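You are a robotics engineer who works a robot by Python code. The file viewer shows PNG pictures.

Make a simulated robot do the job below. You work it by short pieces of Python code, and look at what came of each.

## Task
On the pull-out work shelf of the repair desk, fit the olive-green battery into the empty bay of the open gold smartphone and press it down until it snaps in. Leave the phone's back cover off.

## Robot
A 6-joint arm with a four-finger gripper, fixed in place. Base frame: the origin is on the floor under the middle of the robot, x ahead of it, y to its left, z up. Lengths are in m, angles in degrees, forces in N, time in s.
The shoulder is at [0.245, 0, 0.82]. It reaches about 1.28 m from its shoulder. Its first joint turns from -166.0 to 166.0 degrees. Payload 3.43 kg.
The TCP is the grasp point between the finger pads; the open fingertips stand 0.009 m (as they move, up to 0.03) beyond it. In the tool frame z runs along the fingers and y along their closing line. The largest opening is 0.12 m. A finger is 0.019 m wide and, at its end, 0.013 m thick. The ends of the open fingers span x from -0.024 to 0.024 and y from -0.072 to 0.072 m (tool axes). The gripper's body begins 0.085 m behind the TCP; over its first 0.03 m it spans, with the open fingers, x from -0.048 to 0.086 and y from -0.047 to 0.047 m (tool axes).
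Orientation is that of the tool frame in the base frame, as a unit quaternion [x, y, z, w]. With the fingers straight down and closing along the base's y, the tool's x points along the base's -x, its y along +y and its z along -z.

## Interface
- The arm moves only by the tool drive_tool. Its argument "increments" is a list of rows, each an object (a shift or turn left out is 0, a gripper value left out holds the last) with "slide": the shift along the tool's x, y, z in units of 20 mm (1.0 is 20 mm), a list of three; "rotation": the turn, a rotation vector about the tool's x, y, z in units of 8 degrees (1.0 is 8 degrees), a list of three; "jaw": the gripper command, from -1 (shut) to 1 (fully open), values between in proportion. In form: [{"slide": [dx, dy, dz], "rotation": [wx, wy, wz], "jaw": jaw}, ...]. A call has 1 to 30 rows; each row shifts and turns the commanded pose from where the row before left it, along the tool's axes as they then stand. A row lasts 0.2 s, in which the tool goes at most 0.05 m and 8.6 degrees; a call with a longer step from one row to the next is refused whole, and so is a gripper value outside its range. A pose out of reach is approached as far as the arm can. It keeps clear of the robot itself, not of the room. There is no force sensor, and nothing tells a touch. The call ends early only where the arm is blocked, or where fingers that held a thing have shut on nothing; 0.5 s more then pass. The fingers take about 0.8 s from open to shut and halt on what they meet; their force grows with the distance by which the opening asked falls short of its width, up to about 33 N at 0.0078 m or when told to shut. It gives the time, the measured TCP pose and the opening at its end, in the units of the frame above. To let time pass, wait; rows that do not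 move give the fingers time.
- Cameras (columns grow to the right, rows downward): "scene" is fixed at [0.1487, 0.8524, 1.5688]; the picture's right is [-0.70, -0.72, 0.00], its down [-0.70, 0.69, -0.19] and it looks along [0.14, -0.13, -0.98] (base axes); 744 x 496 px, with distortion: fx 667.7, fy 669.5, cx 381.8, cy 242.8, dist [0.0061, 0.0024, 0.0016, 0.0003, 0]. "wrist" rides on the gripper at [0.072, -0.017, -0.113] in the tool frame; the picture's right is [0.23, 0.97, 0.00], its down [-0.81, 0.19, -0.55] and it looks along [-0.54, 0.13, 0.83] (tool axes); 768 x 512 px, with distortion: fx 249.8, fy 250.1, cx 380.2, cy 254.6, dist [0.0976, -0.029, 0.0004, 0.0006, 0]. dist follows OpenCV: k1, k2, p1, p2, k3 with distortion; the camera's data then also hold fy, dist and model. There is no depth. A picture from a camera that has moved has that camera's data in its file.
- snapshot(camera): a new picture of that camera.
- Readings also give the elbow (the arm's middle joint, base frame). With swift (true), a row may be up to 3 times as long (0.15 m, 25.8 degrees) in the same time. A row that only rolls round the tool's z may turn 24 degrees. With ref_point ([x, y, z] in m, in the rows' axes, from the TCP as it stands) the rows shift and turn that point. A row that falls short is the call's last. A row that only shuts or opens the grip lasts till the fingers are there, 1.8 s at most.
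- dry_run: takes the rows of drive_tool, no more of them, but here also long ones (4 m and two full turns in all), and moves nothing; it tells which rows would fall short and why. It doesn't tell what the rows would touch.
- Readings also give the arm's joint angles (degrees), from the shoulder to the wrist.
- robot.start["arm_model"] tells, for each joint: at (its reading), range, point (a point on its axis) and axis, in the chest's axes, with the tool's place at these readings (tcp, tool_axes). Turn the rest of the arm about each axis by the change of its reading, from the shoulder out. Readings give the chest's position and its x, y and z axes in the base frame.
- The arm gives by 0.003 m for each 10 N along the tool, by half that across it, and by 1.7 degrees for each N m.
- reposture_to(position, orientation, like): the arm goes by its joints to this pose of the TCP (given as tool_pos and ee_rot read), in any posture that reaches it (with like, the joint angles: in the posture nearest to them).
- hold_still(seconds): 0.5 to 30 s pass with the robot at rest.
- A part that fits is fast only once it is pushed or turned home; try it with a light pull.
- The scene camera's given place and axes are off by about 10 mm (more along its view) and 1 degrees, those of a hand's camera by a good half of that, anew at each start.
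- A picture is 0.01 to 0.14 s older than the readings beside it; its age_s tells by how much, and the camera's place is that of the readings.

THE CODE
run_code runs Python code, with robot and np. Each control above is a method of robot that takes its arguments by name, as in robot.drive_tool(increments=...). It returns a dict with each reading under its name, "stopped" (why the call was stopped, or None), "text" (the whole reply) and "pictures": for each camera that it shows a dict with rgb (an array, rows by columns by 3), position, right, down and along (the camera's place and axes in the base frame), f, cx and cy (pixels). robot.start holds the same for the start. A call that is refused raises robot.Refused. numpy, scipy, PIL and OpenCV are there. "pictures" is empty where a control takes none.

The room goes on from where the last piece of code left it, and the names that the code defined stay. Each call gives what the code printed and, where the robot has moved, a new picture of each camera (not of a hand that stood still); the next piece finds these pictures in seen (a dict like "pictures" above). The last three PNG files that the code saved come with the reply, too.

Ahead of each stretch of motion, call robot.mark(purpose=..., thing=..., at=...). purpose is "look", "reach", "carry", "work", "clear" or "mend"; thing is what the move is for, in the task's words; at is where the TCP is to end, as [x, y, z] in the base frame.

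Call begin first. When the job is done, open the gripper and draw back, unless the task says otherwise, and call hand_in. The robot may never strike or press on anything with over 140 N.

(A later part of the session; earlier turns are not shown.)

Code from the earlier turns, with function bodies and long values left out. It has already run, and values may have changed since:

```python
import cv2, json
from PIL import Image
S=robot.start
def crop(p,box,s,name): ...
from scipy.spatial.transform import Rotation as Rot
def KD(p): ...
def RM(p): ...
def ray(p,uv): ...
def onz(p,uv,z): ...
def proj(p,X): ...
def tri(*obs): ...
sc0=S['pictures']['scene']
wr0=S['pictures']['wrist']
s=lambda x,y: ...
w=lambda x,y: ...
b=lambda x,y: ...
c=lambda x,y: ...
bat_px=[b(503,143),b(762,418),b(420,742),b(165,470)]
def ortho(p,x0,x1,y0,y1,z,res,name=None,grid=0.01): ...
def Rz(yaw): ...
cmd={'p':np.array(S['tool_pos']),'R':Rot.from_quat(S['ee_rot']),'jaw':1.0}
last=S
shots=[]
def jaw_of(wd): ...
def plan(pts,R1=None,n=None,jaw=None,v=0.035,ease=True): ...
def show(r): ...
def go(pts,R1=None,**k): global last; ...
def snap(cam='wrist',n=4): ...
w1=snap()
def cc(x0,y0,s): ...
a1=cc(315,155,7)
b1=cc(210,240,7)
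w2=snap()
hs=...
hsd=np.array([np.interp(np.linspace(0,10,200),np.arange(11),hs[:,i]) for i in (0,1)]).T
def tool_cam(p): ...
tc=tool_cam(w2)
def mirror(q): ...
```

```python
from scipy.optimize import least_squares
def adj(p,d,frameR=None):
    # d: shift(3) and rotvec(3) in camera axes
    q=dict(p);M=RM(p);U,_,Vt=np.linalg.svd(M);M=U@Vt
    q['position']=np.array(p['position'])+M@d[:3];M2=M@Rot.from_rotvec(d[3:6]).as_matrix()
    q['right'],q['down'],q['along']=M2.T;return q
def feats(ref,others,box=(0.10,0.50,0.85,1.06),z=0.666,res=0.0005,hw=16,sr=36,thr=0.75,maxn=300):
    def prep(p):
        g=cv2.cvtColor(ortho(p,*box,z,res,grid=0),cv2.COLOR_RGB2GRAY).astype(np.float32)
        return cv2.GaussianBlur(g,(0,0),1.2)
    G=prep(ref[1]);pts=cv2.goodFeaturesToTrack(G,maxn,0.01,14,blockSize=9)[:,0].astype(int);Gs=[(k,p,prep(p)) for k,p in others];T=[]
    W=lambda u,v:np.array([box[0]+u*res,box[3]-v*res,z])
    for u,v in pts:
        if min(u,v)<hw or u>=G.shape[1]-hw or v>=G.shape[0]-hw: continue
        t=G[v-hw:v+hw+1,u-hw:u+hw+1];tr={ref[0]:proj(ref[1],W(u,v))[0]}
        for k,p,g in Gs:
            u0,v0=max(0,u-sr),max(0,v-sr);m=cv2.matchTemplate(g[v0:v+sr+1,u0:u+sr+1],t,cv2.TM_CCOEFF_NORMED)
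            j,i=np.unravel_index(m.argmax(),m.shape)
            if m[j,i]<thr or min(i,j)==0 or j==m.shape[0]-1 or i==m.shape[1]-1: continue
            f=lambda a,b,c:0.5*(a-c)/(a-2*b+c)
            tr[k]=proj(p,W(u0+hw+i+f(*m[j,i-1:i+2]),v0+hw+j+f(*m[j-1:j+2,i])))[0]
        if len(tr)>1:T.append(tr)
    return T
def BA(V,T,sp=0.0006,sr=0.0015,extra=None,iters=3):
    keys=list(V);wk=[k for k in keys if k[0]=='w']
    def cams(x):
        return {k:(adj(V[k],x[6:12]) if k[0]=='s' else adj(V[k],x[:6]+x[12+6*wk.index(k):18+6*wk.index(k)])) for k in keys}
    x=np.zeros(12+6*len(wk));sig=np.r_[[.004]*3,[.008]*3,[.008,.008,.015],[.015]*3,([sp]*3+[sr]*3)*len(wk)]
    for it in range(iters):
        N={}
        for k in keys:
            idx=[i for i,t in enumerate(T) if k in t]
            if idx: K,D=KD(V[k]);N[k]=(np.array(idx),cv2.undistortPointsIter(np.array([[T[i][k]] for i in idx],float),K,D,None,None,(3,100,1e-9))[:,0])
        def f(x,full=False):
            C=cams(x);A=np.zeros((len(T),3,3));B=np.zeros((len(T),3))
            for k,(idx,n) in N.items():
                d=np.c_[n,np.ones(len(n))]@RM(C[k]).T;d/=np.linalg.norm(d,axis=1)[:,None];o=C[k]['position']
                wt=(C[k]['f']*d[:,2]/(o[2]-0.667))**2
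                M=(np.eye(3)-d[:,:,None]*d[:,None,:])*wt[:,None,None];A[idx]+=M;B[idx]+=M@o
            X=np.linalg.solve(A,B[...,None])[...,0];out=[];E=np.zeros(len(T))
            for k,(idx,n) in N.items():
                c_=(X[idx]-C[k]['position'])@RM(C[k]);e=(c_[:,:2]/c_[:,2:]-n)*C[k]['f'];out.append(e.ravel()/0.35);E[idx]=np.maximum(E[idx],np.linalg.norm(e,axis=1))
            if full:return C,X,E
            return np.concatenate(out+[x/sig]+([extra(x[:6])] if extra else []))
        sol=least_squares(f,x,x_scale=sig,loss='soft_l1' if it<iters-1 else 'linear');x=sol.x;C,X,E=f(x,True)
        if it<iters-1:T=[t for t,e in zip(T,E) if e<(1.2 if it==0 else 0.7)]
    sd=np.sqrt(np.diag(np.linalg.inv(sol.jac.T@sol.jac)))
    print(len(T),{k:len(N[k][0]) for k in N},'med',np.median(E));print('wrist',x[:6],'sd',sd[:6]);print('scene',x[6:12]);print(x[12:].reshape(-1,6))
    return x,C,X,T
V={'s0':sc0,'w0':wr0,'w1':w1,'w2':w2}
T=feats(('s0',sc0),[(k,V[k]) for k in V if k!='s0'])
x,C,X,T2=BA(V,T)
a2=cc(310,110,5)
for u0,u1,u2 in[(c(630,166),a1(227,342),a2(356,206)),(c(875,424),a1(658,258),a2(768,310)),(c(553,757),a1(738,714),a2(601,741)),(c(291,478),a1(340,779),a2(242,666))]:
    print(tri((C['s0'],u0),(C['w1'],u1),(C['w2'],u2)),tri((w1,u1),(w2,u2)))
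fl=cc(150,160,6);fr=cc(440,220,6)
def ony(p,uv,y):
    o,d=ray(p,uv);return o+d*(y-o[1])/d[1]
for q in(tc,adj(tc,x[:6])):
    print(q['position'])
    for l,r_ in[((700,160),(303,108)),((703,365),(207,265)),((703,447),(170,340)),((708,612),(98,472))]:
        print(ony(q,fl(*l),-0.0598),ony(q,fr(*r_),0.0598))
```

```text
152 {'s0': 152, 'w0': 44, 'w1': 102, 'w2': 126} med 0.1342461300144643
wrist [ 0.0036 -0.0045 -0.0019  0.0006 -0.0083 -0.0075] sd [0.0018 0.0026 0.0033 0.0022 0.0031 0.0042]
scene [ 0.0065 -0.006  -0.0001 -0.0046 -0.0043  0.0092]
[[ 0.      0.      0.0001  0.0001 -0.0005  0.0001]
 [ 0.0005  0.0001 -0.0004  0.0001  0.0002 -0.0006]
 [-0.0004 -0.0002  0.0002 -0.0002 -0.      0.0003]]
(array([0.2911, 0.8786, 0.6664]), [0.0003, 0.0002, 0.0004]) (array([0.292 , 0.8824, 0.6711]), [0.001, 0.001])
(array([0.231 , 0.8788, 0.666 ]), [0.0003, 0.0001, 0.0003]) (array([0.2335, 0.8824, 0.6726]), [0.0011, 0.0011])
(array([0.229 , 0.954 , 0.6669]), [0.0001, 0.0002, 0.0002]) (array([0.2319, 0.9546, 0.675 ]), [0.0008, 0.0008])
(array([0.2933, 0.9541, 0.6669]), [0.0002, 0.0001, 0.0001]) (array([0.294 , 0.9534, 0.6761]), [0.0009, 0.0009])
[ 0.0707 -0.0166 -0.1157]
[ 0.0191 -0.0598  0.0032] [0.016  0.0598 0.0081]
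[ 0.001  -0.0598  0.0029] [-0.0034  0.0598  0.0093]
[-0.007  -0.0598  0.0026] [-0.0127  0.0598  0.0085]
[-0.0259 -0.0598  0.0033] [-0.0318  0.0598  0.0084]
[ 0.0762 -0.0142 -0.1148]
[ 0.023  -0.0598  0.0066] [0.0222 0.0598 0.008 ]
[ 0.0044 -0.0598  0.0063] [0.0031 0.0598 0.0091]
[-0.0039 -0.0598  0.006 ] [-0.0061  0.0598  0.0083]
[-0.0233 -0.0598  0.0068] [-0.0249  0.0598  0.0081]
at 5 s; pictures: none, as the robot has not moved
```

```python
FP=[((700,160),(303,108)),((703,365),(207,265)),((703,447),(170,340)),((708,612),(98,472))]
def extra(d):
    q=adj(tc,d);L=np.array([ony(q,fl(*l),-0.0598) for l,_ in FP]);R_=np.array([ony(q,fr(*r_),0.0598) for _,r_ in FP])
    return np.r_[(L[:,0].mean()+R_[:,0].mean())/2/0.0005,(L[:,0].mean()-R_[:,0].mean())/0.0005,(L[:,2].mean()-R_[:,2].mean())/0.0007,((L[:,2].mean()+R_[:,2].mean())/2-0.0083)/0.001]
x,C,X,T2=BA(V,T,extra=extra);print(extra(x[:6]))
for u0,u1,u2 in[(c(630,166),a1(227,342),a2(356,206)),(c(875,424),a1(658,258),a2(768,310)),(c(553,757),a1(738,714),a2(601,741)),(c(291,478),a1(340,779),a2(242,666))]:
    print(tri((C['s0'],u0),(C['w1'],u1),(C['w2'],u2)))
print('bat',[tri((C['s0'],bat_px[i]),(C['w1'],b1(*u))) for i,u in((1,(517,259)),(2,(678,543)),(3,(362,598)))])
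for uv in [(40,420),(22,395),(14,360),(8,320),(0,280)]:
    res=[tri((C['s0'],h),(C['w2'],uv)) for h in hsd];i=np.argmin([e[1][0] for e in res]);print(uv,hsd[i],res[i])
print('desk bit',tri((C['s0'],(184.4,402)),(C['w2'],(330,379.5)),(C['w1'],(380,369.5))))
q=adj(tc,x[:6])
for n,l,r_ in[('knuckle',(120,247),(600,337)),('distal',(201,201),(541,274)),('base',(224,390),(532,433))]:
    print(n,tri((q,r_),(mirror(q),l)))
ortho(C['s0'],0.30,0.56,0.86,1.12,0.74,0.0003,'a.png',0.02);crop(w2,(0,180,140,460),4,'b.png')
```

```text
152 {'s0': 152, 'w0': 44, 'w1': 102, 'w2': 126} med 0.12862271077969636
wrist [ 0.0043 -0.0053 -0.0017  0.0009 -0.0091 -0.007 ] sd [0.0004 0.0007 0.0008 0.0021 0.002  0.0022]
scene [ 0.0071 -0.0055  0.0017 -0.0044 -0.004   0.01  ]
[[-0.0001  0.      0.0002 -0.0001 -0.0007  0.    ]
 [ 0.0004  0.0001 -0.0004  0.0001  0.0001 -0.0005]
 [-0.0003 -0.0001  0.0002 -0.0002  0.0001  0.0005]]
[-0.2724  0.4162  0.3274 -0.0496]
(array([0.2904, 0.8779, 0.6663]), [0.0003, 0.0002, 0.0004])
(array([0.2304, 0.8782, 0.6658]), [0.0003, 0.0001, 0.0003])
(array([0.2285, 0.9532, 0.6667]), [0.0001, 0.0002, 0.0002])
(array([0.2926, 0.9532, 0.6667]), [0.0001, 0.0001, 0.0001])
bat [(array([0.3757, 0.9385, 0.6831]), [0.0, 0.0]), (array([0.3768, 1.0066, 0.6791]), [0.0001, 0.0001]), (array([0.4333, 1.0062, 0.6812]), [0.0005, 0.0005])]
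(40, 420) [ 35.2764 317.0754] (array([0.4913, 1.1018, 0.756 ]), [0.0001, 0.0001])
(22, 395) [ 57.1357 299.1005] (array([0.4899, 1.0693, 0.755 ]), [0.0001, 0.0001])
(14, 360) [ 85.3266 283.0704] (array([0.4819, 1.0331, 0.7517]), [0.0001, 0.0001])
(8, 320) [110.5528 269.0905] (array([0.4751, 1.0007, 0.7471]), [0.0001, 0.0001])
(0, 280) [130.201  257.1558] (array([0.4711, 0.9741, 0.7427]), [0.0001, 0.0001])
desk bit (array([0.2922, 1.0455, 0.7331]), [0.0003, 0.0003, 0.0006])
knuckle (array([ 0.0258,  0.0711, -0.0567]), [0.0001, 0.0001])
distal (array([ 0.0246,  0.0715, -0.0222]), [0.0001, 0.0001])
base (array([ 0.0254,  0.0304, -0.0888]), [0.0001, 0.0001])
at 5 s; pictures: a.png, b.png
```

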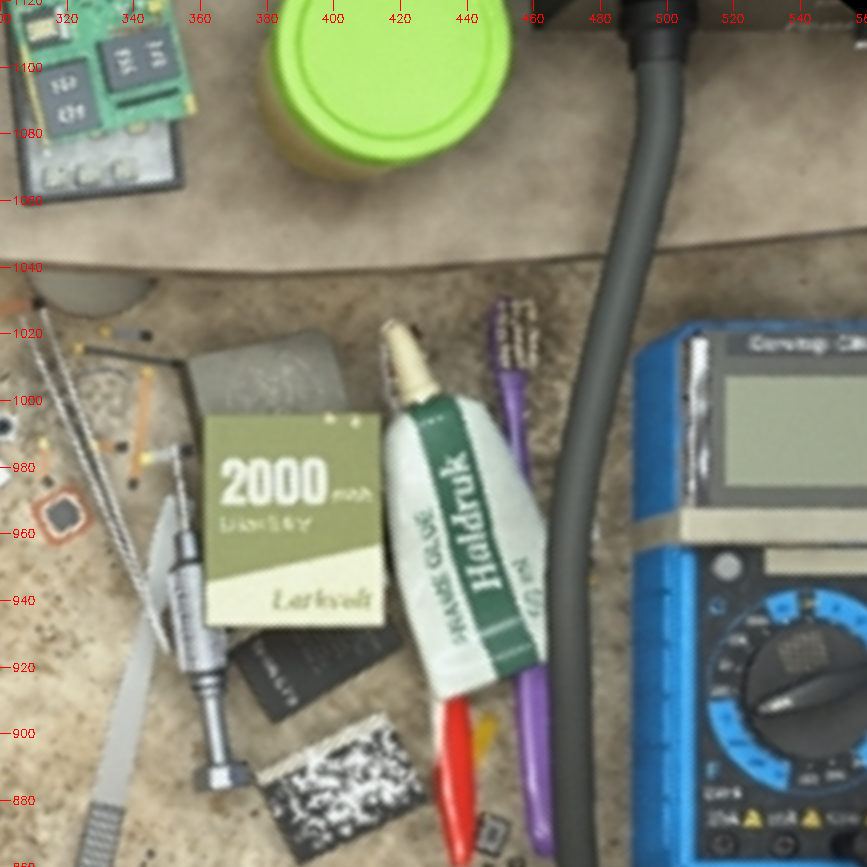

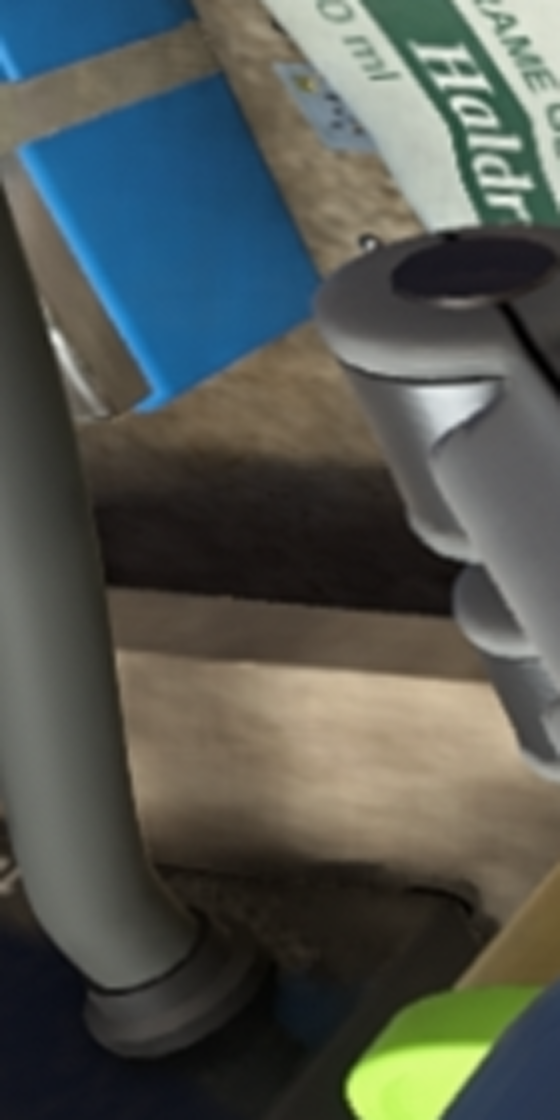

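```python
robot.mark(purpose='reach',thing='olive-green battery',at=[0.398,0.97,0.74])
r=go([(0.398,0.97,0.74)],Rz(90),n=8,jaw=jaw_of(0.068))
w3=snap();s3=snap('scene');crop(w3,(250,120,490,320),4.5,'a.png')
```

```text
t 7.4 pos [0.3957, 0.9679, 0.7425] q [-0.706, 0.708, 0.001, 0.0] w 0.068 stop None | cmd [0.398 0.97  0.74 ] rot err [ 0.081   0.081  -0.1621] [-81.9, 62.4, 0.0, 97.9, -0.7, 89.9, -8.0]
at 7 s; pictures: scene, wrist, a.png
```

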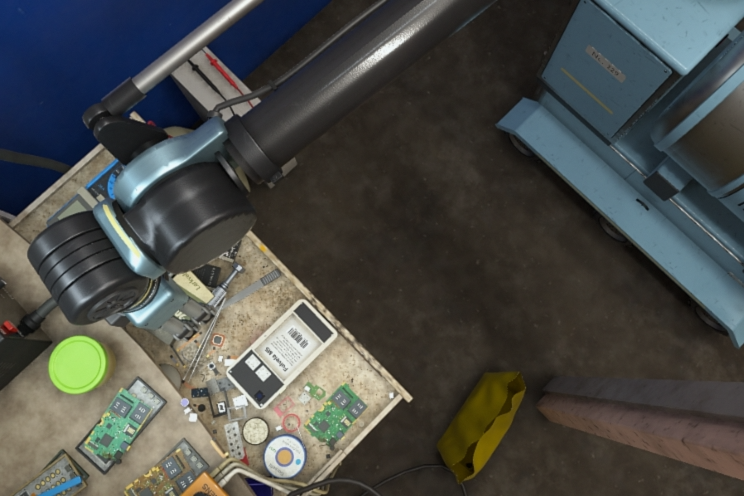

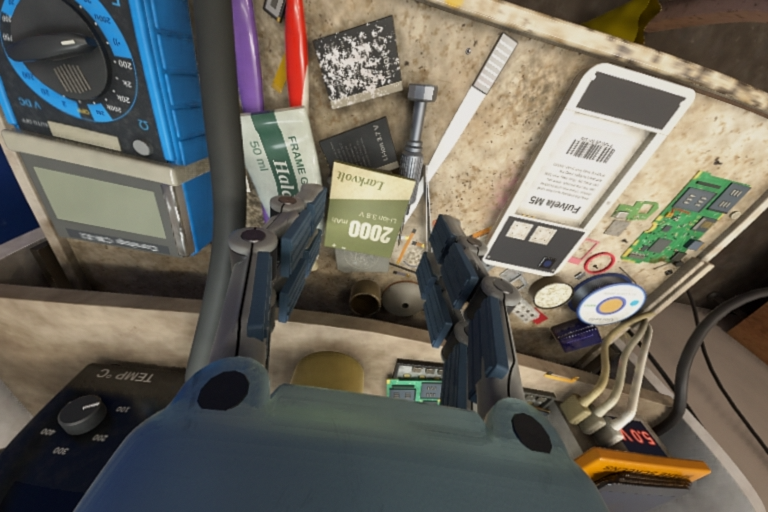

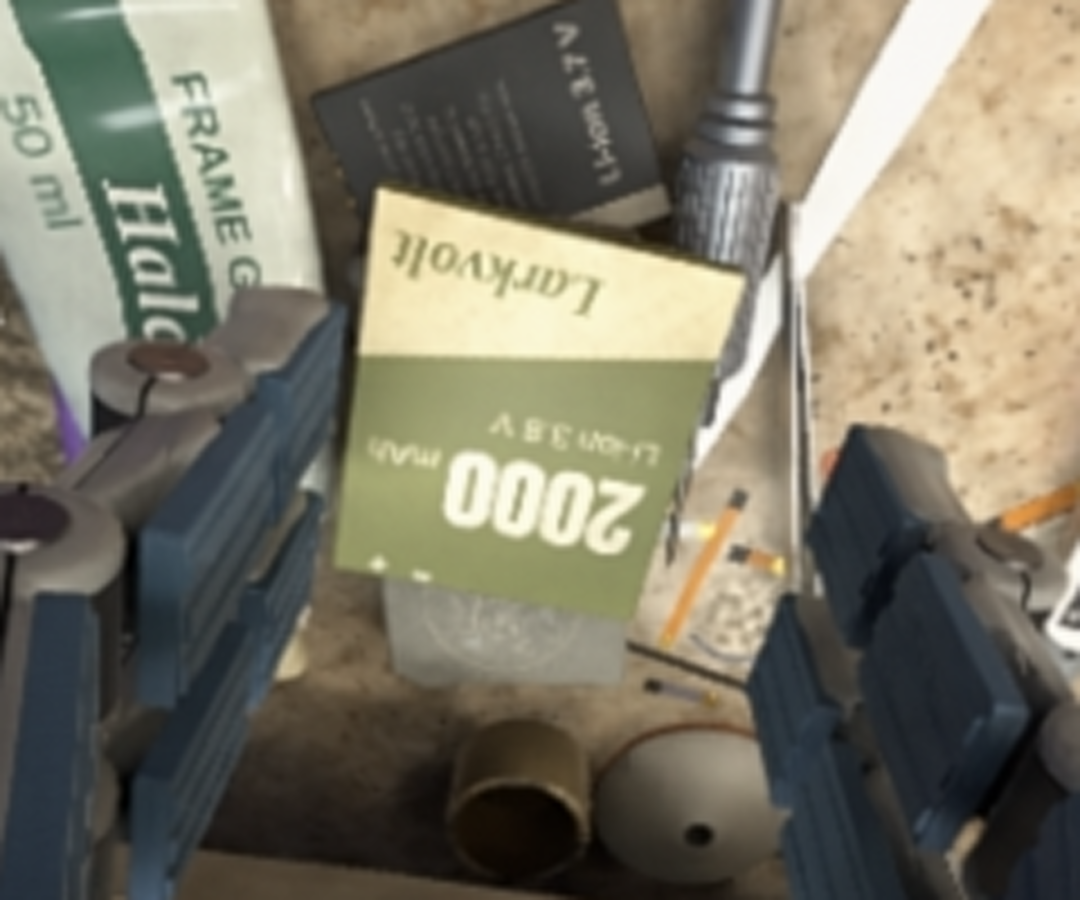

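```python
V={'s0':sc0,'w0':wr0,'w1':w1,'w2':w2,'w3':w3}
print(tool_cam(w3)['position'],w3['position'],w2['position'])
T=feats(('s0',sc0),[(k,V[k]) for k in V if k!='s0'],z=0.661)
T+=feats(('w3',w3),[(k,V[k]) for k in ('w1','w2')],z=0.661,box=(0.15,0.50,0.85,1.03),thr=0.85,maxn=150)
x,C,X,T2=BA(V,T,extra=extra);print(extra(x[:6]))
Tb=feats(('w3',C['w3']),[(k,C[k]) for k in ('s0','w1','w2')],z=0.678,box=(0.35,0.49,0.90,1.03),res=0.0004,hw=14,sr=34,thr=0.75,maxn=120)
o=ortho(C['s0'],0.33,0.50,0.88,1.04,0.678,0.00016)
for t in Tb:
    P,e=tri(*[(C[k],u) for k,u in t.items()])
    if max(e)<0.0005:
        u,v=int((P[0]-0.33)/0.00016),int((1.04-P[1])/0.00016);cv2.circle(o,(u,v),3,(255,0,0),-1);cv2.putText(o,'%.1f(%d)'%(P[2]*1000-600,len(t)),(u+4,v),0,0.5,(255,0,0),1)
Image.fromarray(o).save('a.png')
o=ortho(C['s0'],0.19,0.37,0.84,1.02,0.661,0.00018)
for t,P in zip(T2,X):
    if len(t)>2:
        u,v=int((P[0]-0.19)/0.00018),int((1.02-P[1])/0.00018);cv2.circle(o,(u,v),3,(255,0,0),-1);cv2.putText(o,'%.1f'%(P[2]*1000-600),(u+4,v),0,0.5,(255,0,0),1)
Image.fromarray(o).save('b.png')
a3=cc(250,120,4.5)
b3=[a3(378,187),a3(745,273),a3(633,620),a3(333,566)]
print(tri((C['s0'],bat_px[0]),(C['w3'],b3[0])))
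for i,u in((1,(517,259)),(2,(678,543)),(3,(362,598))):print(tri((C['s0'],bat_px[i]),(C['w1'],b1(*u)),(C['w3'],b3[i])))
q=adj(tc,x[:6])
for l,r_ in[((345,312),(853,428)),((333,450),(808,527)),((322,503),(783,595)),((312,600),(748,672))]:
    print(ony(q,a3(*l),-0.034),ony(q,a3(*r_),0.034))
g=(255*(w1['rgb']/255.)**0.55).astype(np.uint8);crop(g,(240,255,330,335),11,'c.png')
```

```text
[ 0.0704 -0.0173 -0.1138] [0.413  0.8973 0.8562] [0.2995 0.8483 0.8515]
233 {'s0': 161, 'w0': 22, 'w1': 123, 'w2': 175, 'w3': 195} med 0.1208139342477436
wrist [ 0.0043 -0.0051 -0.0016  0.0019 -0.0088 -0.0047] sd [0.0004 0.0007 0.0008 0.0023 0.0021 0.0021]
scene [ 0.0083 -0.0045  0.0059 -0.0042 -0.0052  0.0136]
[[-0.0001  0.0001  0.0002 -0.     -0.0005 -0.0002]
 [ 0.0004  0.0001 -0.      0.0001 -0.0006 -0.0002]
 [-0.0001 -0.0002  0.0003 -0.0002 -0.0005  0.0012]
 [-0.0001  0.0002 -0.0003 -0.0001  0.0012 -0.0005]]
[-0.4535  0.7622  0.6516 -0.0512]
(array([0.4313, 0.9369, 0.6876]), [0.0, 0.0])
(array([0.3757, 0.9379, 0.6827]), [0.0003, 0.0004, 0.0004])
(array([0.3762, 1.0051, 0.68  ]), [0.0002, 0.0001, 0.0002])
(array([0.4322, 1.0046, 0.6823]), [0.0004, 0.0007, 0.0004])
[ 0.0214 -0.034   0.0284] [0.023  0.034  0.0246]
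[-0.0004 -0.034   0.032 ] [0.0065 0.034  0.0265]
[-0.0066 -0.034   0.0274] [-0.0048  0.034   0.0256]
[-0.0247 -0.034   0.0292] [-0.0208  0.034   0.0275]
at 7 s; pictures: a.png, b.png, c.png
```

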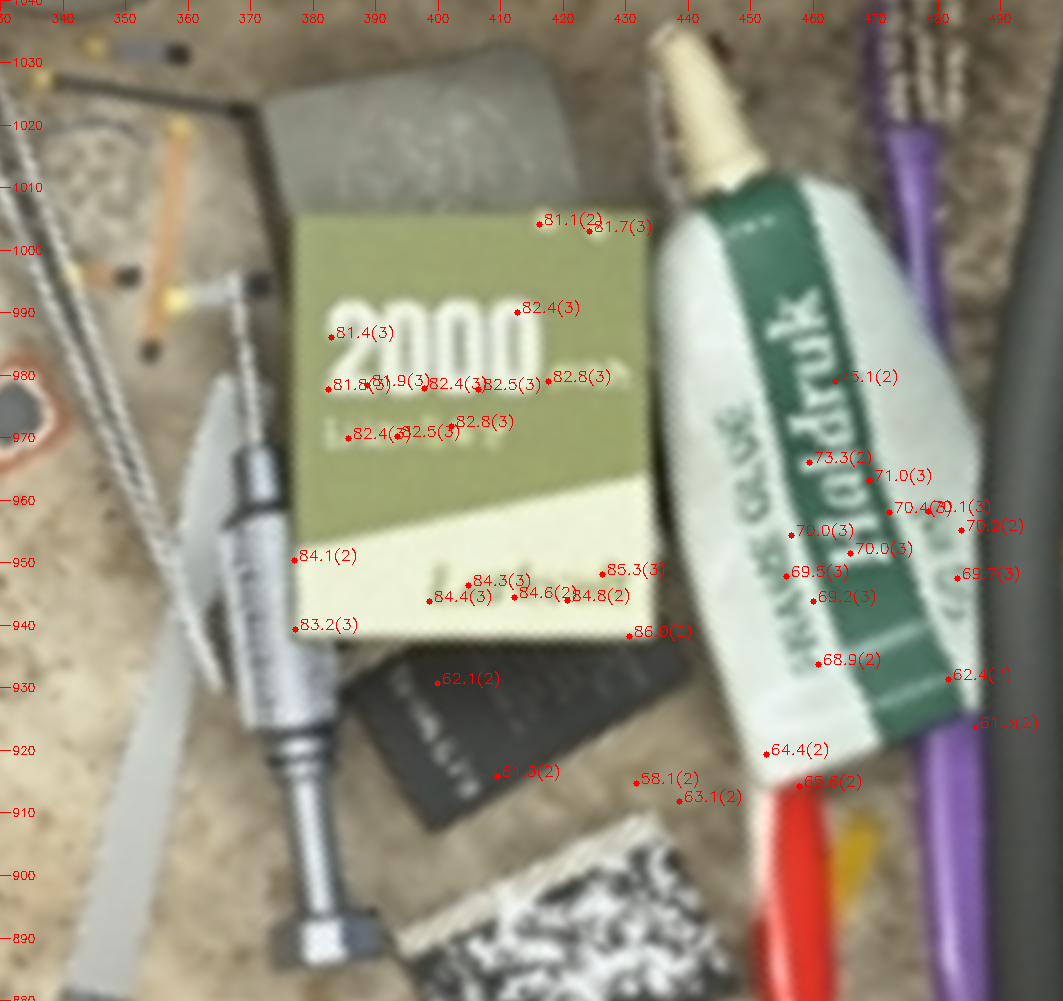

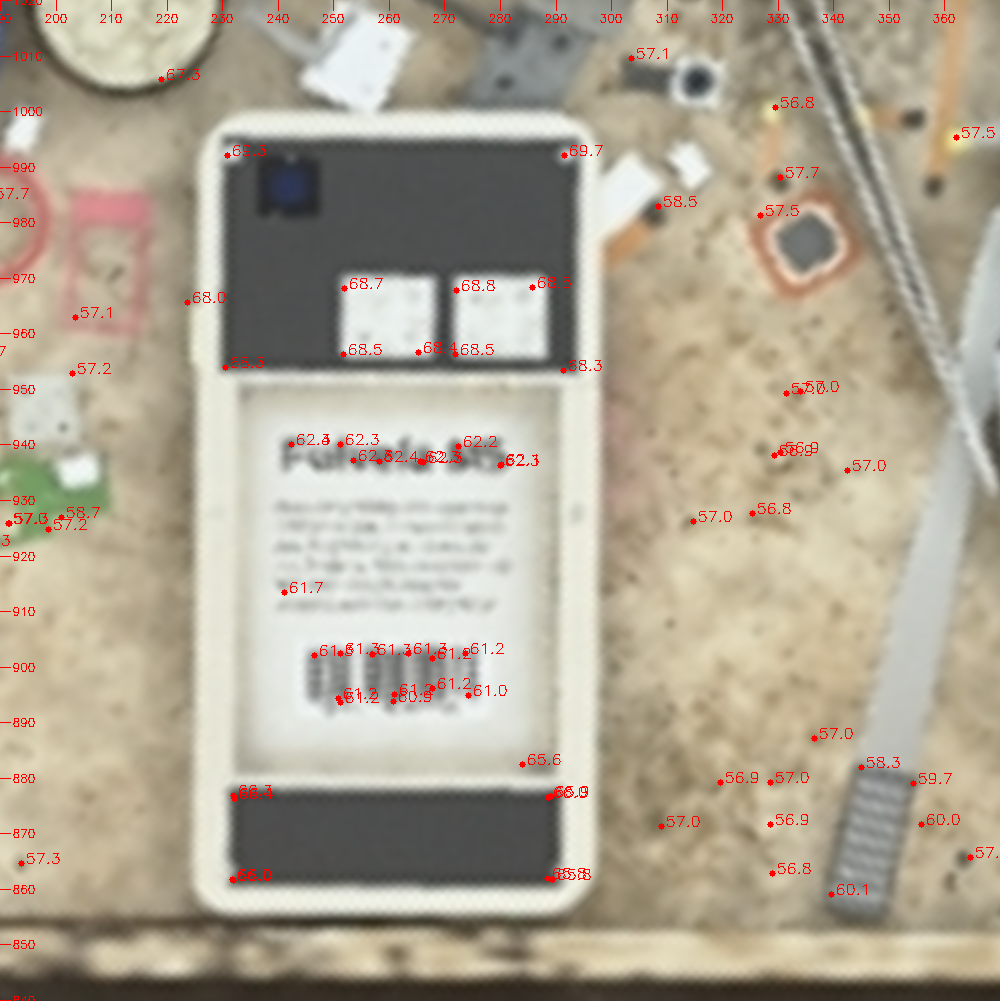

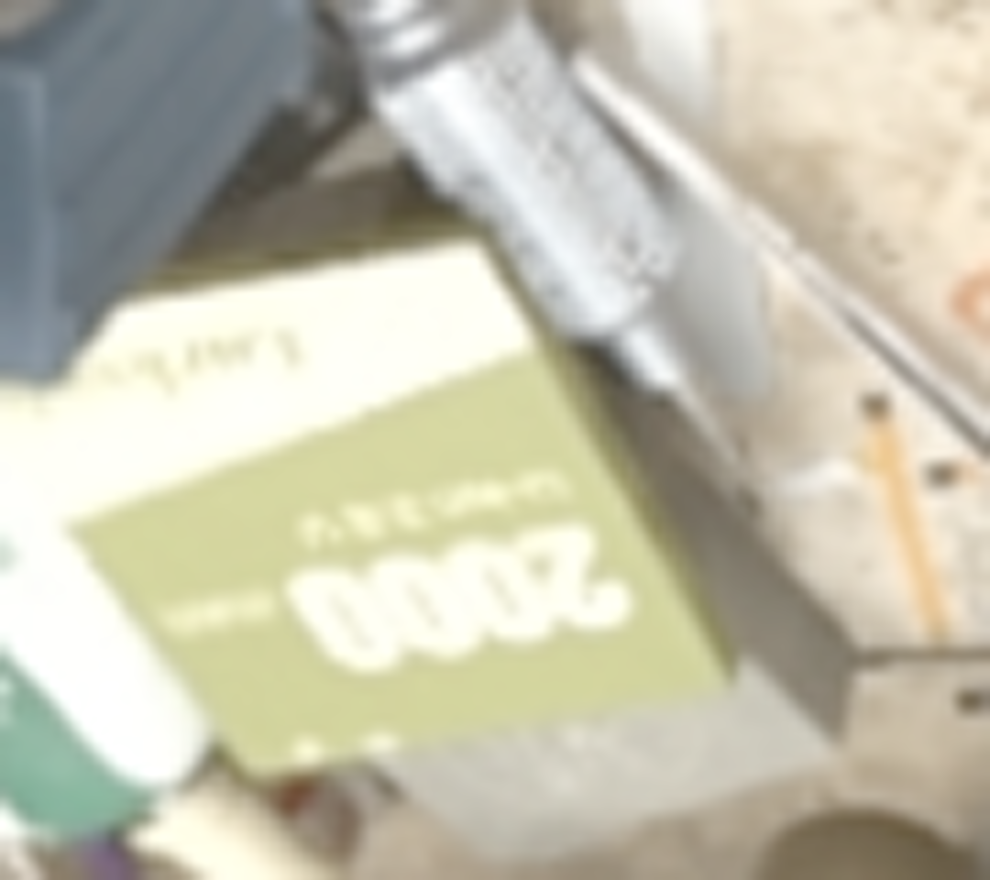

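```python
def fitplane(P,c0):
    A=np.c_[P[:,0]-c0[0],P[:,1]-c0[1],np.ones(len(P))]
    s_=least_squares(lambda k:(A@k-P[:,2])/0.0002,[0,0,P[:,2].mean()],loss='cauchy');return s_.x
def frame(k,c0,yaw=0):
    n=np.array([-k[0],-k[1],1]);n/=np.linalg.norm(n);ex=np.array([np.cos(np.radians(yaw)),np.sin(np.radians(yaw)),0]);ex[2]=k[0]*ex[0]+k[1]*ex[1];ex/=np.linalg.norm(ex)
    return np.array([c0[0],c0[1],k[2]]),np.c_[ex,np.cross(n,ex),n]
def rect(p,F,hx=0.04,hy=0.045,res=0.0002,dz=0,marks=None):
    o,M=F;xs=np.arange(-hx,hx+1e-9,res);ys=np.arange(hy,-hy-1e-9,-res);Xg,Yg=np.meshgrid(xs,ys)
    uv=proj(p,o+np.c_[Xg.ravel(),Yg.ravel(),np.full(Xg.size,dz)]@M.T).reshape(Xg.shape+(2,)).astype(np.float32)
    im=cv2.remap(p['rgb'],uv[...,0],uv[...,1],cv2.INTER_CUBIC)
    if marks:
        for sx in(-1,1):
            u=int(round((sx*marks[0]+hx)/res));im[::8,u]=(255,0,0);im[1::8,u]=(255,0,0)
            v=int(round((hy-sx*marks[1])/res));im[v,::8]=(255,0,0);im[v,1::8]=(255,0,0)
    return im
PB=np.array([tri(*[(C[k],u) for k,u in t.items()])[0] for t in Tb])
m=(abs(PB[:,0]-0.404)<0.025)&(abs(PB[:,1]-0.9715)<0.033);kb=fitplane(PB[m],(0.404,0.9715));print('bat',kb,m.sum())
m=(abs(X[:,0]-0.2605)<0.036)&(abs(X[:,1]-0.927)<0.07)&(X[:,2]>0.665);kp=fitplane(X[m],(0.2605,0.915));print('phone',kp,m.sum())
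m=(abs(X[:,0]-0.2605)<0.024)&(abs(X[:,1]-0.915)<0.03)&(X[:,2]<0.664);print('floor',fitplane(X[m],(0.2605,0.915)),m.sum())
FB=frame(kb,(0.404,0.9715));FPh=frame(kp,(0.2605,0.915))
Image.fromarray(np.hstack([rect(C[k],FB,res=0.00016,marks=(0.028,0.034)) for k in('s0','w1','w3')])).save('a.png')
ims=[rect(C[k],FPh,res=0.00016,marks=(0.029,0.035)) for k in('s0','w1','w2','w3')]
Image.fromarray(np.vstack([np.hstack(ims[:2]),np.hstack(ims[2:])])).save('b.png')
g=(255*(w3['rgb']/255.)**0.6).astype(np.uint8)
Image.fromarray(np.hstack([cv2.resize(g[175:275,285:340],None,fx=10,fy=10,interpolation=cv2.INTER_CUBIC),cv2.resize(g[205:305,405:470],None,fx=10,fy=10,interpolation=cv2.INTER_CUBIC)])).save('c.png')
```

```text
bat [ 0.0295 -0.0571  0.6828] 21
phone [-0.0015  0.0271  0.6673] 31
floor [-0.0036  0.0277  0.6616] 23
at 7 s; pictures: a.png, b.png, c.png
```

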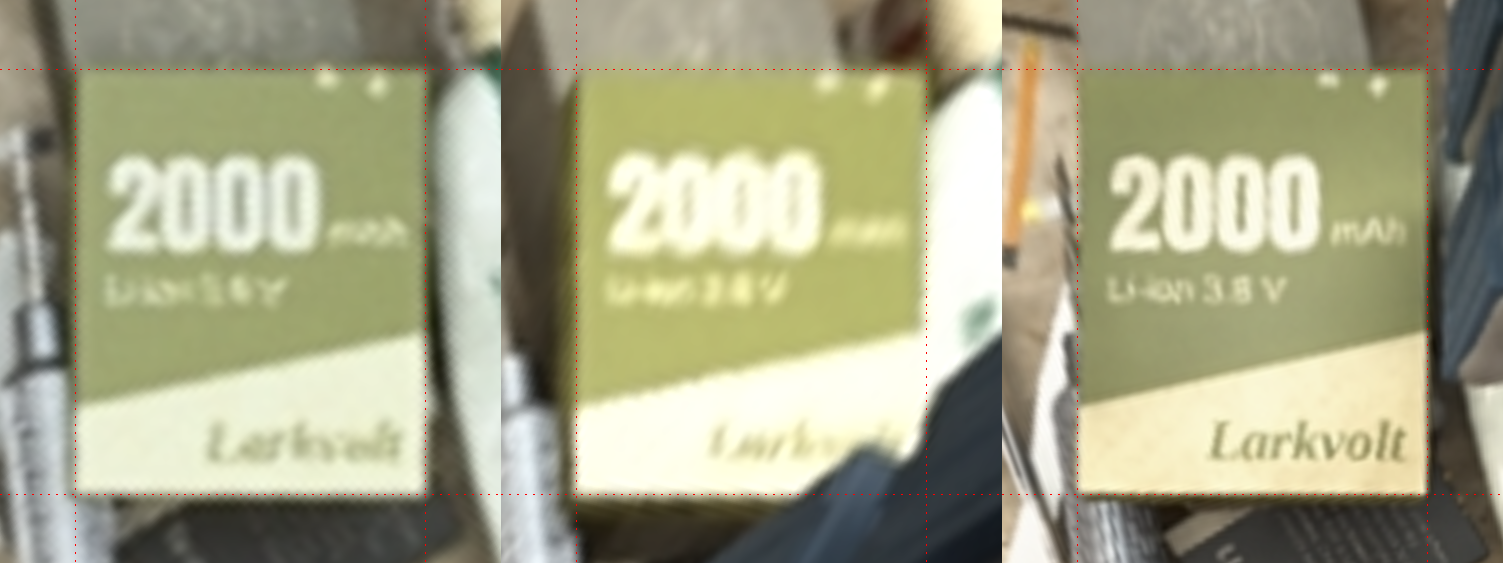

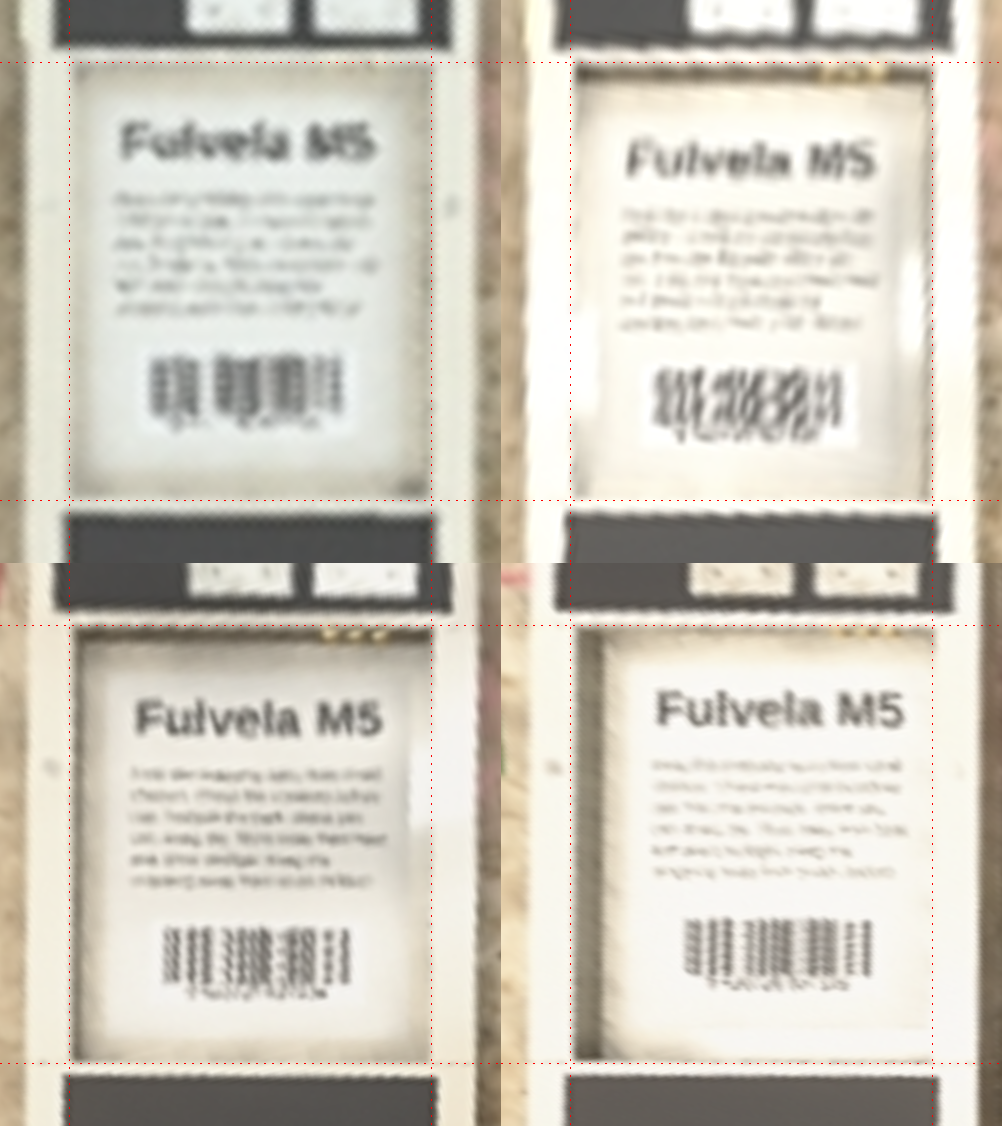

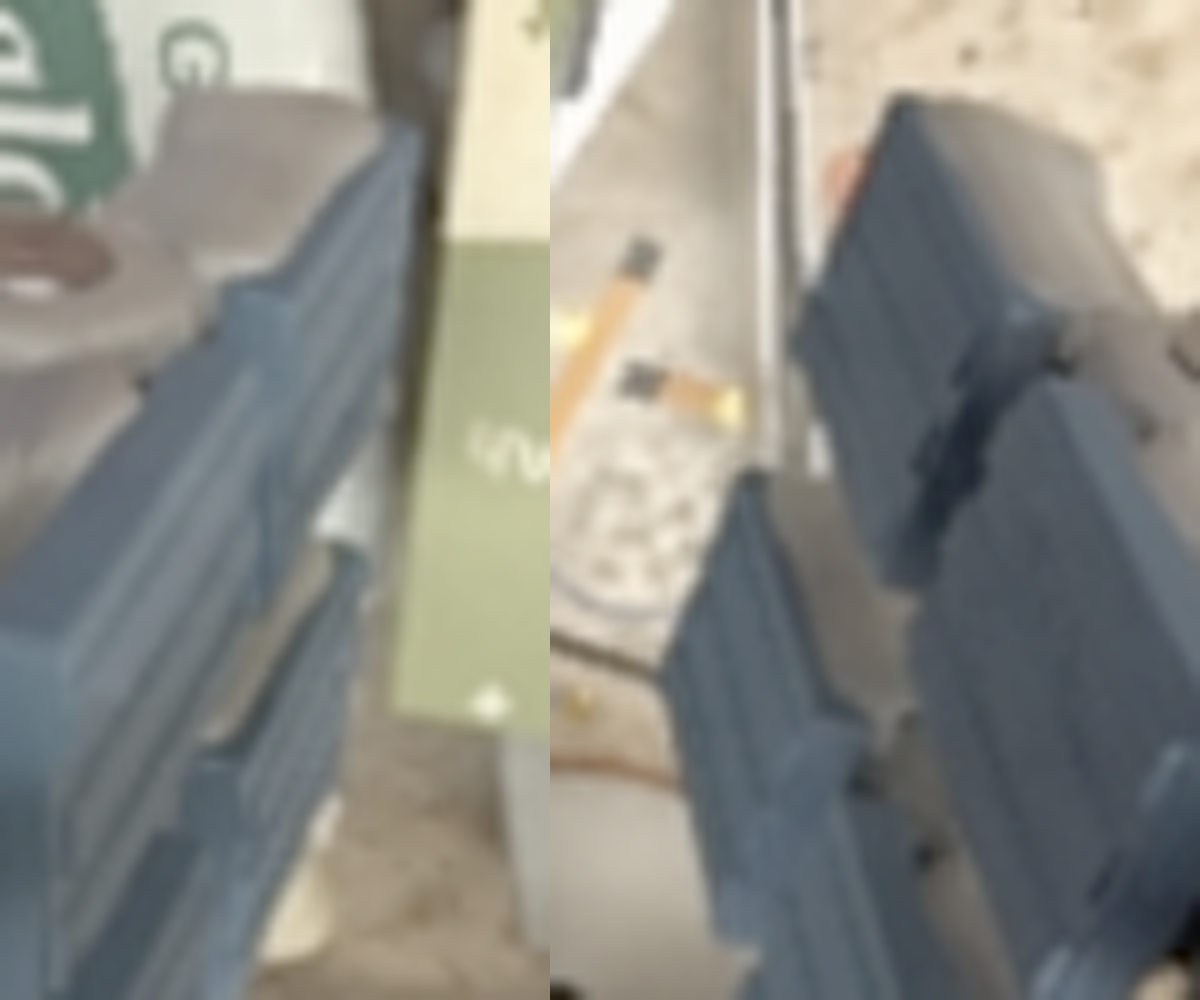

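```python
Rm=Rot.from_matrix([RM(tool_cam(p)) for p in(w1,w2,w3,dict(wr0,tp=np.array(S['tool_pos']),tq=np.array(S['ee_rot'])))]).mean().as_matrix()
tc=dict(tc);tc['position']=np.array([0.0718,-0.017,-0.1133]);tc['right'],tc['down'],tc['along']=Rm.T
Tb2=[t for t in Tb if max(tri(*[(C[k],u) for k,u in t.items()])[1])<0.0005]
x,C,X,T2=BA(V,T+Tb2,extra=extra);print(extra(x[:6]))
def planes():
    global FB,FPh
    m=(abs(X[:,0]-0.404)<0.025)&(abs(X[:,1]-0.9715)<0.033)&(X[:,2]>0.675);kb=fitplane(X[m],(0.404,0.9715))
    m=(abs(X[:,0]-0.2605)<0.024)&(abs(X[:,1]-0.915)<0.03);kf=fitplane(X[m],(0.2605,0.915))
    m=(abs(X[:,0]-0.2605)<0.036)&(abs(X[:,1]-0.927)<0.07)&(X[:,2]>kf[2]+0.0035);kp=fitplane(X[m],(0.2605,0.915))
    print(kb,kp,kf);FB=frame(kb,(0.404,0.9715));FPh=frame(kp,(0.2605,0.915))
planes()
def onF(p,uv,F,dz=0):
    o,d=ray(p,uv);o=(o-F[0])@F[1];d=d@F[1];return o+d*(dz-o[2])/d[2]
cb=np.array([onF(C['w3'],u,FB) for u in b3]);print(cb);FB=(FB[0]+FB[1]@cb.mean(0),FB[1]);print(FB)
mount=adj(tc,x[:6])
def toolpose(cam):
    R=RM(cam)@RM(mount).T;return cam['position']-R@mount['position'],Rot.from_matrix(R)
tp,tR=toolpose(C['w3']);print(tp,np.degrees((tR*cmd['R'].inv()).as_rotvec()))
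def onx(p,uv,xx):
    o,d=ray(p,uv);return o+d*(xx-o[0])/d[0]
print(onx(mount,(120,247),.025),onx(mount,(253,235),.025),onx(mount,(201,201),.025),onx(mount,a3(168,360),.025))
def goal(F,off): return F[0]+F[1]@np.array(off),Rot.from_matrix(F[1])*Rz(90)
def rel(cam,gp,gR):
    tp,tR=toolpose(cam);return cmd['p']+gp-tp,gR*tR.inv()*cmd['R']
gp,gR=goal(FB,(0,-0.003,0.0275-0.0028+0.007));p_,R_=rel(C['w3'],gp,gR);print(gp,p_,np.degrees((R_*Rz(90).inv()).as_rotvec()))
assert np.linalg.norm(p_-[0.405,0.971,0.712])<0.006
robot.mark(purpose='reach',thing='olive-green battery',at=gp.tolist())
r=go([p_],R_,n=5,jaw=jaw_of(0.064))
w4=snap();crop(w4,(260,140,490,340),4.5,'a.png')
```

```text
273 {'s0': 198, 'w0': 23, 'w1': 138, 'w2': 185, 'w3': 234} med 0.11841676978779031
wrist [ 0.0042 -0.0029 -0.003   0.0012 -0.0074 -0.0065] sd [0.0004 0.0007 0.0008 0.0023 0.0021 0.0021]
scene [ 0.0064 -0.0037  0.0044 -0.0035 -0.0043  0.0114]
[[-0.0001  0.0001  0.0001  0.0001 -0.0002 -0.0003]
 [ 0.0004 -0.     -0.      0.0002 -0.0005 -0.0001]
 [-0.0003 -0.0003  0.0002 -0.0002 -0.0006  0.0012]
 [ 0.      0.0003 -0.0002 -0.0002  0.001  -0.0006]]
[-0.2207  0.6424  0.5326  0.1046]
[ 0.0298 -0.05    0.6855] [-0.0016  0.0277  0.6699] [-0.0035  0.0284  0.6643]
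[[ 0.0272 -0.0328  0.    ]
 [-0.0281 -0.033   0.    ]
 [-0.0284  0.0344  0.    ]
 [ 0.0273  0.0347  0.    ]]
(array([0.4035, 0.9723, 0.6855]), array([[ 0.9996,  0.0015, -0.0298],
       [ 0.    ,  0.9988,  0.0499],
       [ 0.0298, -0.0499,  0.9983]]))
[0.396  0.9693 0.7433] [ 0.0033  0.0202 -0.1102]
[ 0.025  -0.0721 -0.0555] [ 0.025  -0.0469 -0.038 ] [ 0.025  -0.0712 -0.0225] [ 0.025  -0.046  -0.0046]
[0.4026 0.9709 0.7173] [0.4045 0.9717 0.714 ] [-2.8665 -1.7261  0.068 ]
t 8.7 pos [0.4014, 0.9708, 0.7151] q [-0.706, 0.708, -0.027, -0.006] w 0.0642 stop None | cmd [0.4045 0.9717 0.714 ] rot err [ 0.1962  0.0191 -0.2276] [-82.0, 65.8, 0.0, 97.9, -2.8, 92.3, -8.0]
at 9 s; pictures: scene, wrist, a.png
```

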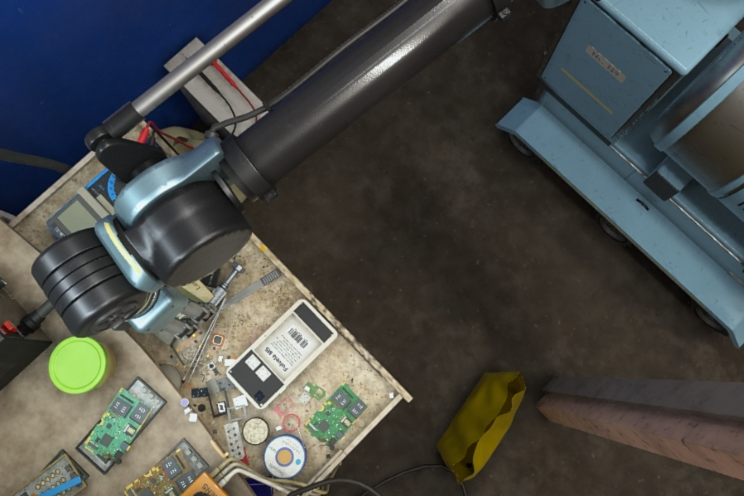

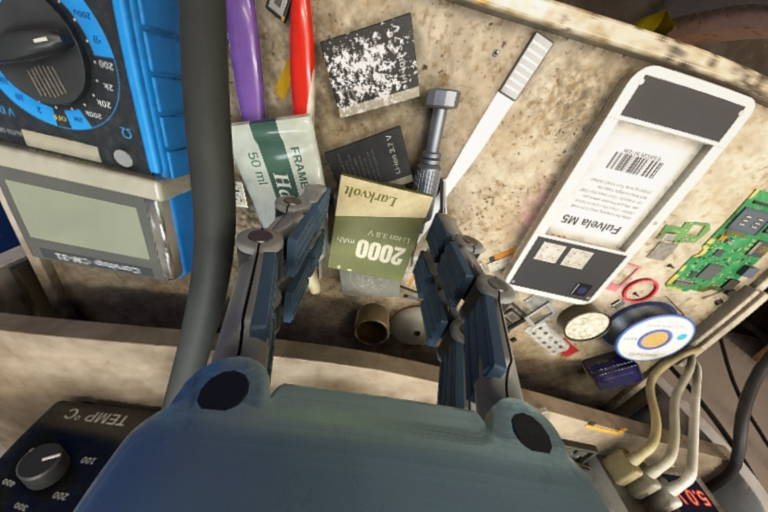

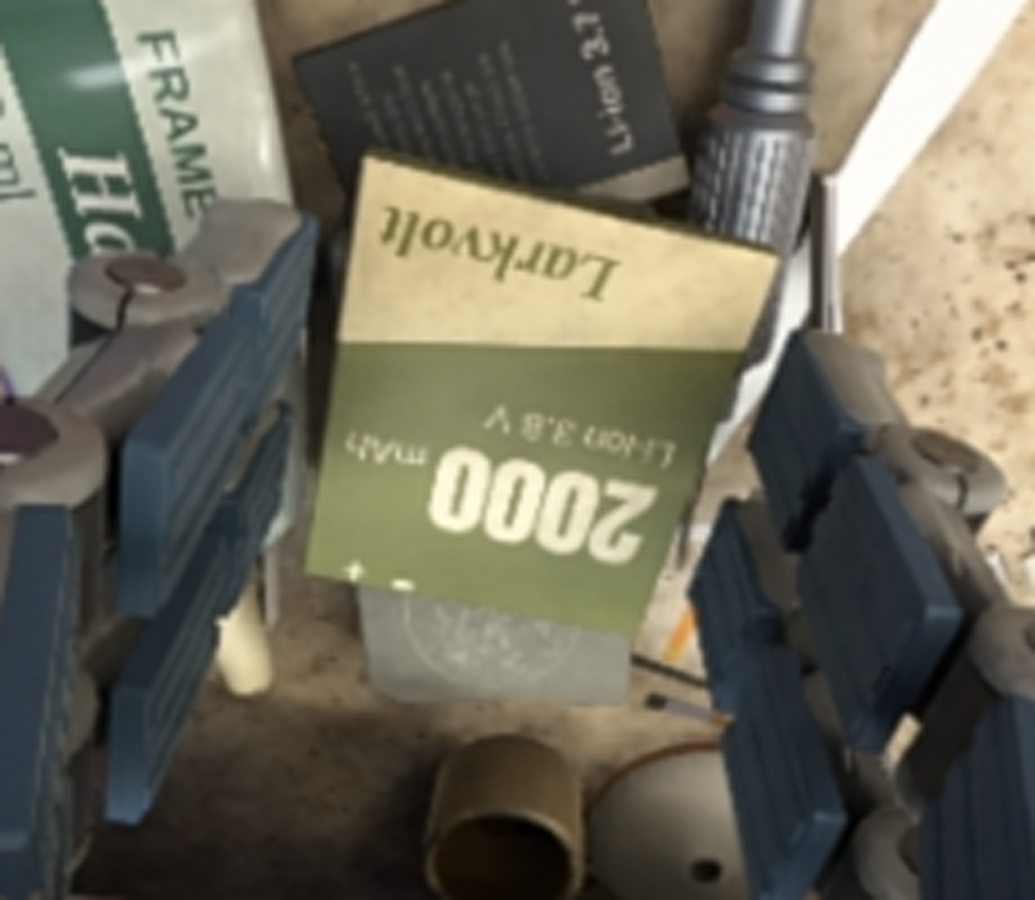

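```python
V['w4']=w4;C['w4']=adj(w4,x[:6])
T4=feats(('w4',C['w4']),[(k,C[k]) for k in ('s0','w1','w2','w3')],z=0.664,box=(0.19,0.50,0.86,1.03),thr=0.85,maxn=150,sr=28)
Tb4=feats(('w4',C['w4']),[(k,C[k]) for k in ('s0','w1','w3')],z=0.6855,box=(0.368,0.44,0.93,1.015),res=0.0003,hw=18,sr=28,thr=0.8,maxn=60)
TT=T2+[t for t in T4+Tb4 if max(tri(*[(C[k],u) for k,u in t.items()])[1])<0.001]
x,C,X,T2=BA(V,TT,extra=extra);print(extra(x[:6]));planes();mount=adj(tc,x[:6])
a4=cc(260,140,4.5);b4=[a4(364,155),a4(779,258),a4(631,636),a4(305,574)]
cb=np.array([onF(C['w4'],u,FB) for u in b4]);print(cb);FB=(FB[0]+FB[1]@cb.mean(0),FB[1]);print(FB)
def inF(cam,F):
    tp,tR=toolpose(cam);print('tool in frame',(tp-F[0])@F[1],'rot',np.degrees((tR*(Rot.from_matrix(F[1])*Rz(90)).inv()).as_rotvec()))
inF(C['w4'],FB)
for l,r_ in[((319,222),(797,333)),((308,330),(748,425)),((293,410),(723,500)),((283,500),(688,578))]:
    print(ony(mount,a4(*l),-0.0321),ony(mount,a4(*r_),0.0321))
g=dict(C['w1']);g['rgb']=(255*(w1['rgb']/255.)**0.6).astype(np.uint8)
Image.fromarray(np.hstack([rect(g,FB,res=0.00016,dz=-0.005,marks=(0.0278,0.0338)),rect(C['w4'],FB,res=0.00016,marks=(0.0278,0.0338))])).save('a.png')
```

```text
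416 {'s0': 277, 'w0': 23, 'w1': 182, 'w2': 231, 'w3': 378, 'w4': 144} med 0.11039249293887653
wrist [ 0.0041 -0.0028 -0.0029  0.0021 -0.0067 -0.0064] sd [0.0004 0.0007 0.0008 0.0022 0.0019 0.002 ]
scene [ 0.004  -0.0042  0.0034 -0.004  -0.0016  0.0107]
[[-0.0002  0.      0.0002  0.0002 -0.0007 -0.0005]
 [ 0.0005 -0.0001  0.0002  0.0003 -0.0006  0.0001]
 [-0.0003 -0.0004  0.0006 -0.0005 -0.0006  0.0015]
 [-0.0001  0.0001  0.0002 -0.0006  0.0009 -0.0002]
 [ 0.      0.0004 -0.0011  0.0004  0.0007 -0.0008]]
[-0.2401  0.6531  0.4954  0.1493]
[ 0.0291 -0.0518  0.6849] [-0.003   0.0268  0.6693] [-0.0046  0.0271  0.6637]
[[ 0.0274 -0.0327  0.    ]
 [-0.0282 -0.0322  0.    ]
 [-0.027   0.035   0.    ]
 [ 0.0272  0.0351  0.    ]]
(array([0.4038, 0.9728, 0.6848]), array([[ 0.9996,  0.0015, -0.029 ],
       [ 0.    ,  0.9987,  0.0517],
       [ 0.029 , -0.0517,  0.9982]]))
tool in frame [ 0.0001 -0.003   0.0311] rot [ 0.2769 -0.0291 -0.0713]
[ 0.0209 -0.0321  0.0318] [0.0237 0.0321 0.0242]
[ 0.0039 -0.0321  0.0346] [0.0067 0.0321 0.0294]
[-0.0065 -0.0321  0.0294] [-0.0053  0.0321  0.0275]
[-0.0236 -0.0321  0.0315] [-0.0218  0.0321  0.0297]
at 9 s; pictures: a.png
```

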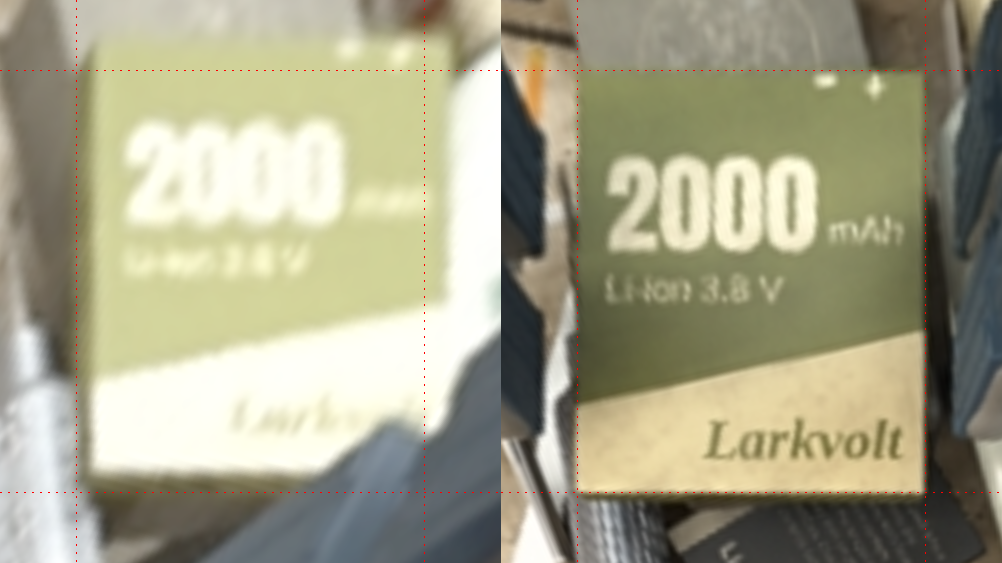

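```python
gp,gR=goal(FB,(0,-0.003,0.0250));p_,R_=rel(C['w4'],gp,gR);print(gp,p_-cmd['p'])
robot.mark(purpose='reach',thing='olive-green battery',at=gp.tolist())
r=go([p_],R_,n=3)
w5=snap()
def locate(p,refs=('w2','w3','w4'),box=(0.19,0.50,0.84,1.03),zs=(0.662,),excl=None,ret=False):
    # pose of a wrist picture against the map
    p0=adj(p,x[:6]);Xs=[];us=[]
    for z in zs:
        for t in feats(('n',p0),[(k,C[k]) for k in ('s0','w1')+tuple(refs)],z=z,box=box,thr=0.85,maxn=200,sr=28):
            ks=[k for k in t if k!='n']
            if len(ks)<2 or set(ks)=={'w3','w4'} : continue
            P,e=tri(*[(C[k],t[k]) for k in ks])
            if max(e)<0.0005 and P[2]<0.678 and not(excl and excl(P)) and np.linalg.norm(proj(p0,P)[0]-t['n'])<5: Xs.append(P);us.append(t['n'])
    Xs=np.array(Xs);us=np.array(us);sig=np.array([.001]*3+[.002]*3)
    s_=least_squares(lambda d:np.r_[(proj(adj(p0,d),Xs)-us).ravel()/0.25,d/sig],np.zeros(6),x_scale=sig,loss='soft_l1')
    q=adj(p0,s_.x);print('loc',len(Xs),s_.x,'med',np.median(np.linalg.norm(proj(q,Xs)-us,axis=1)))
    return (q,Xs,us) if ret else q
c5=locate(w5);inF(c5,FB)
Image.fromarray(rect(c5,FB,res=0.00012,marks=(0.0278,0.0338))).save('a.png')
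```

```text
[0.4031 0.9711 0.71  ] [ 0.0001 -0.0003 -0.0061]
t 9.8 pos [0.4027, 0.9711, 0.7115] q [-0.706, 0.707, -0.031, -0.007] w 0.0642 stop None | cmd [0.4046 0.9713 0.708 ] rot err [ 0.0652 -0.253  -0.2174] [-82.1, 66.4, 0.0, 97.9, -3.1, 92.7, -7.9]
loc 66 [-0.0009 -0.0003  0.0004  0.0004  0.001   0.0019] med 0.11102854448533764
tool in frame [ 0.0002 -0.0023  0.0265] rot [-0.272  -0.2881 -0.0826]
at 10 s; pictures: scene, wrist, a.png
```

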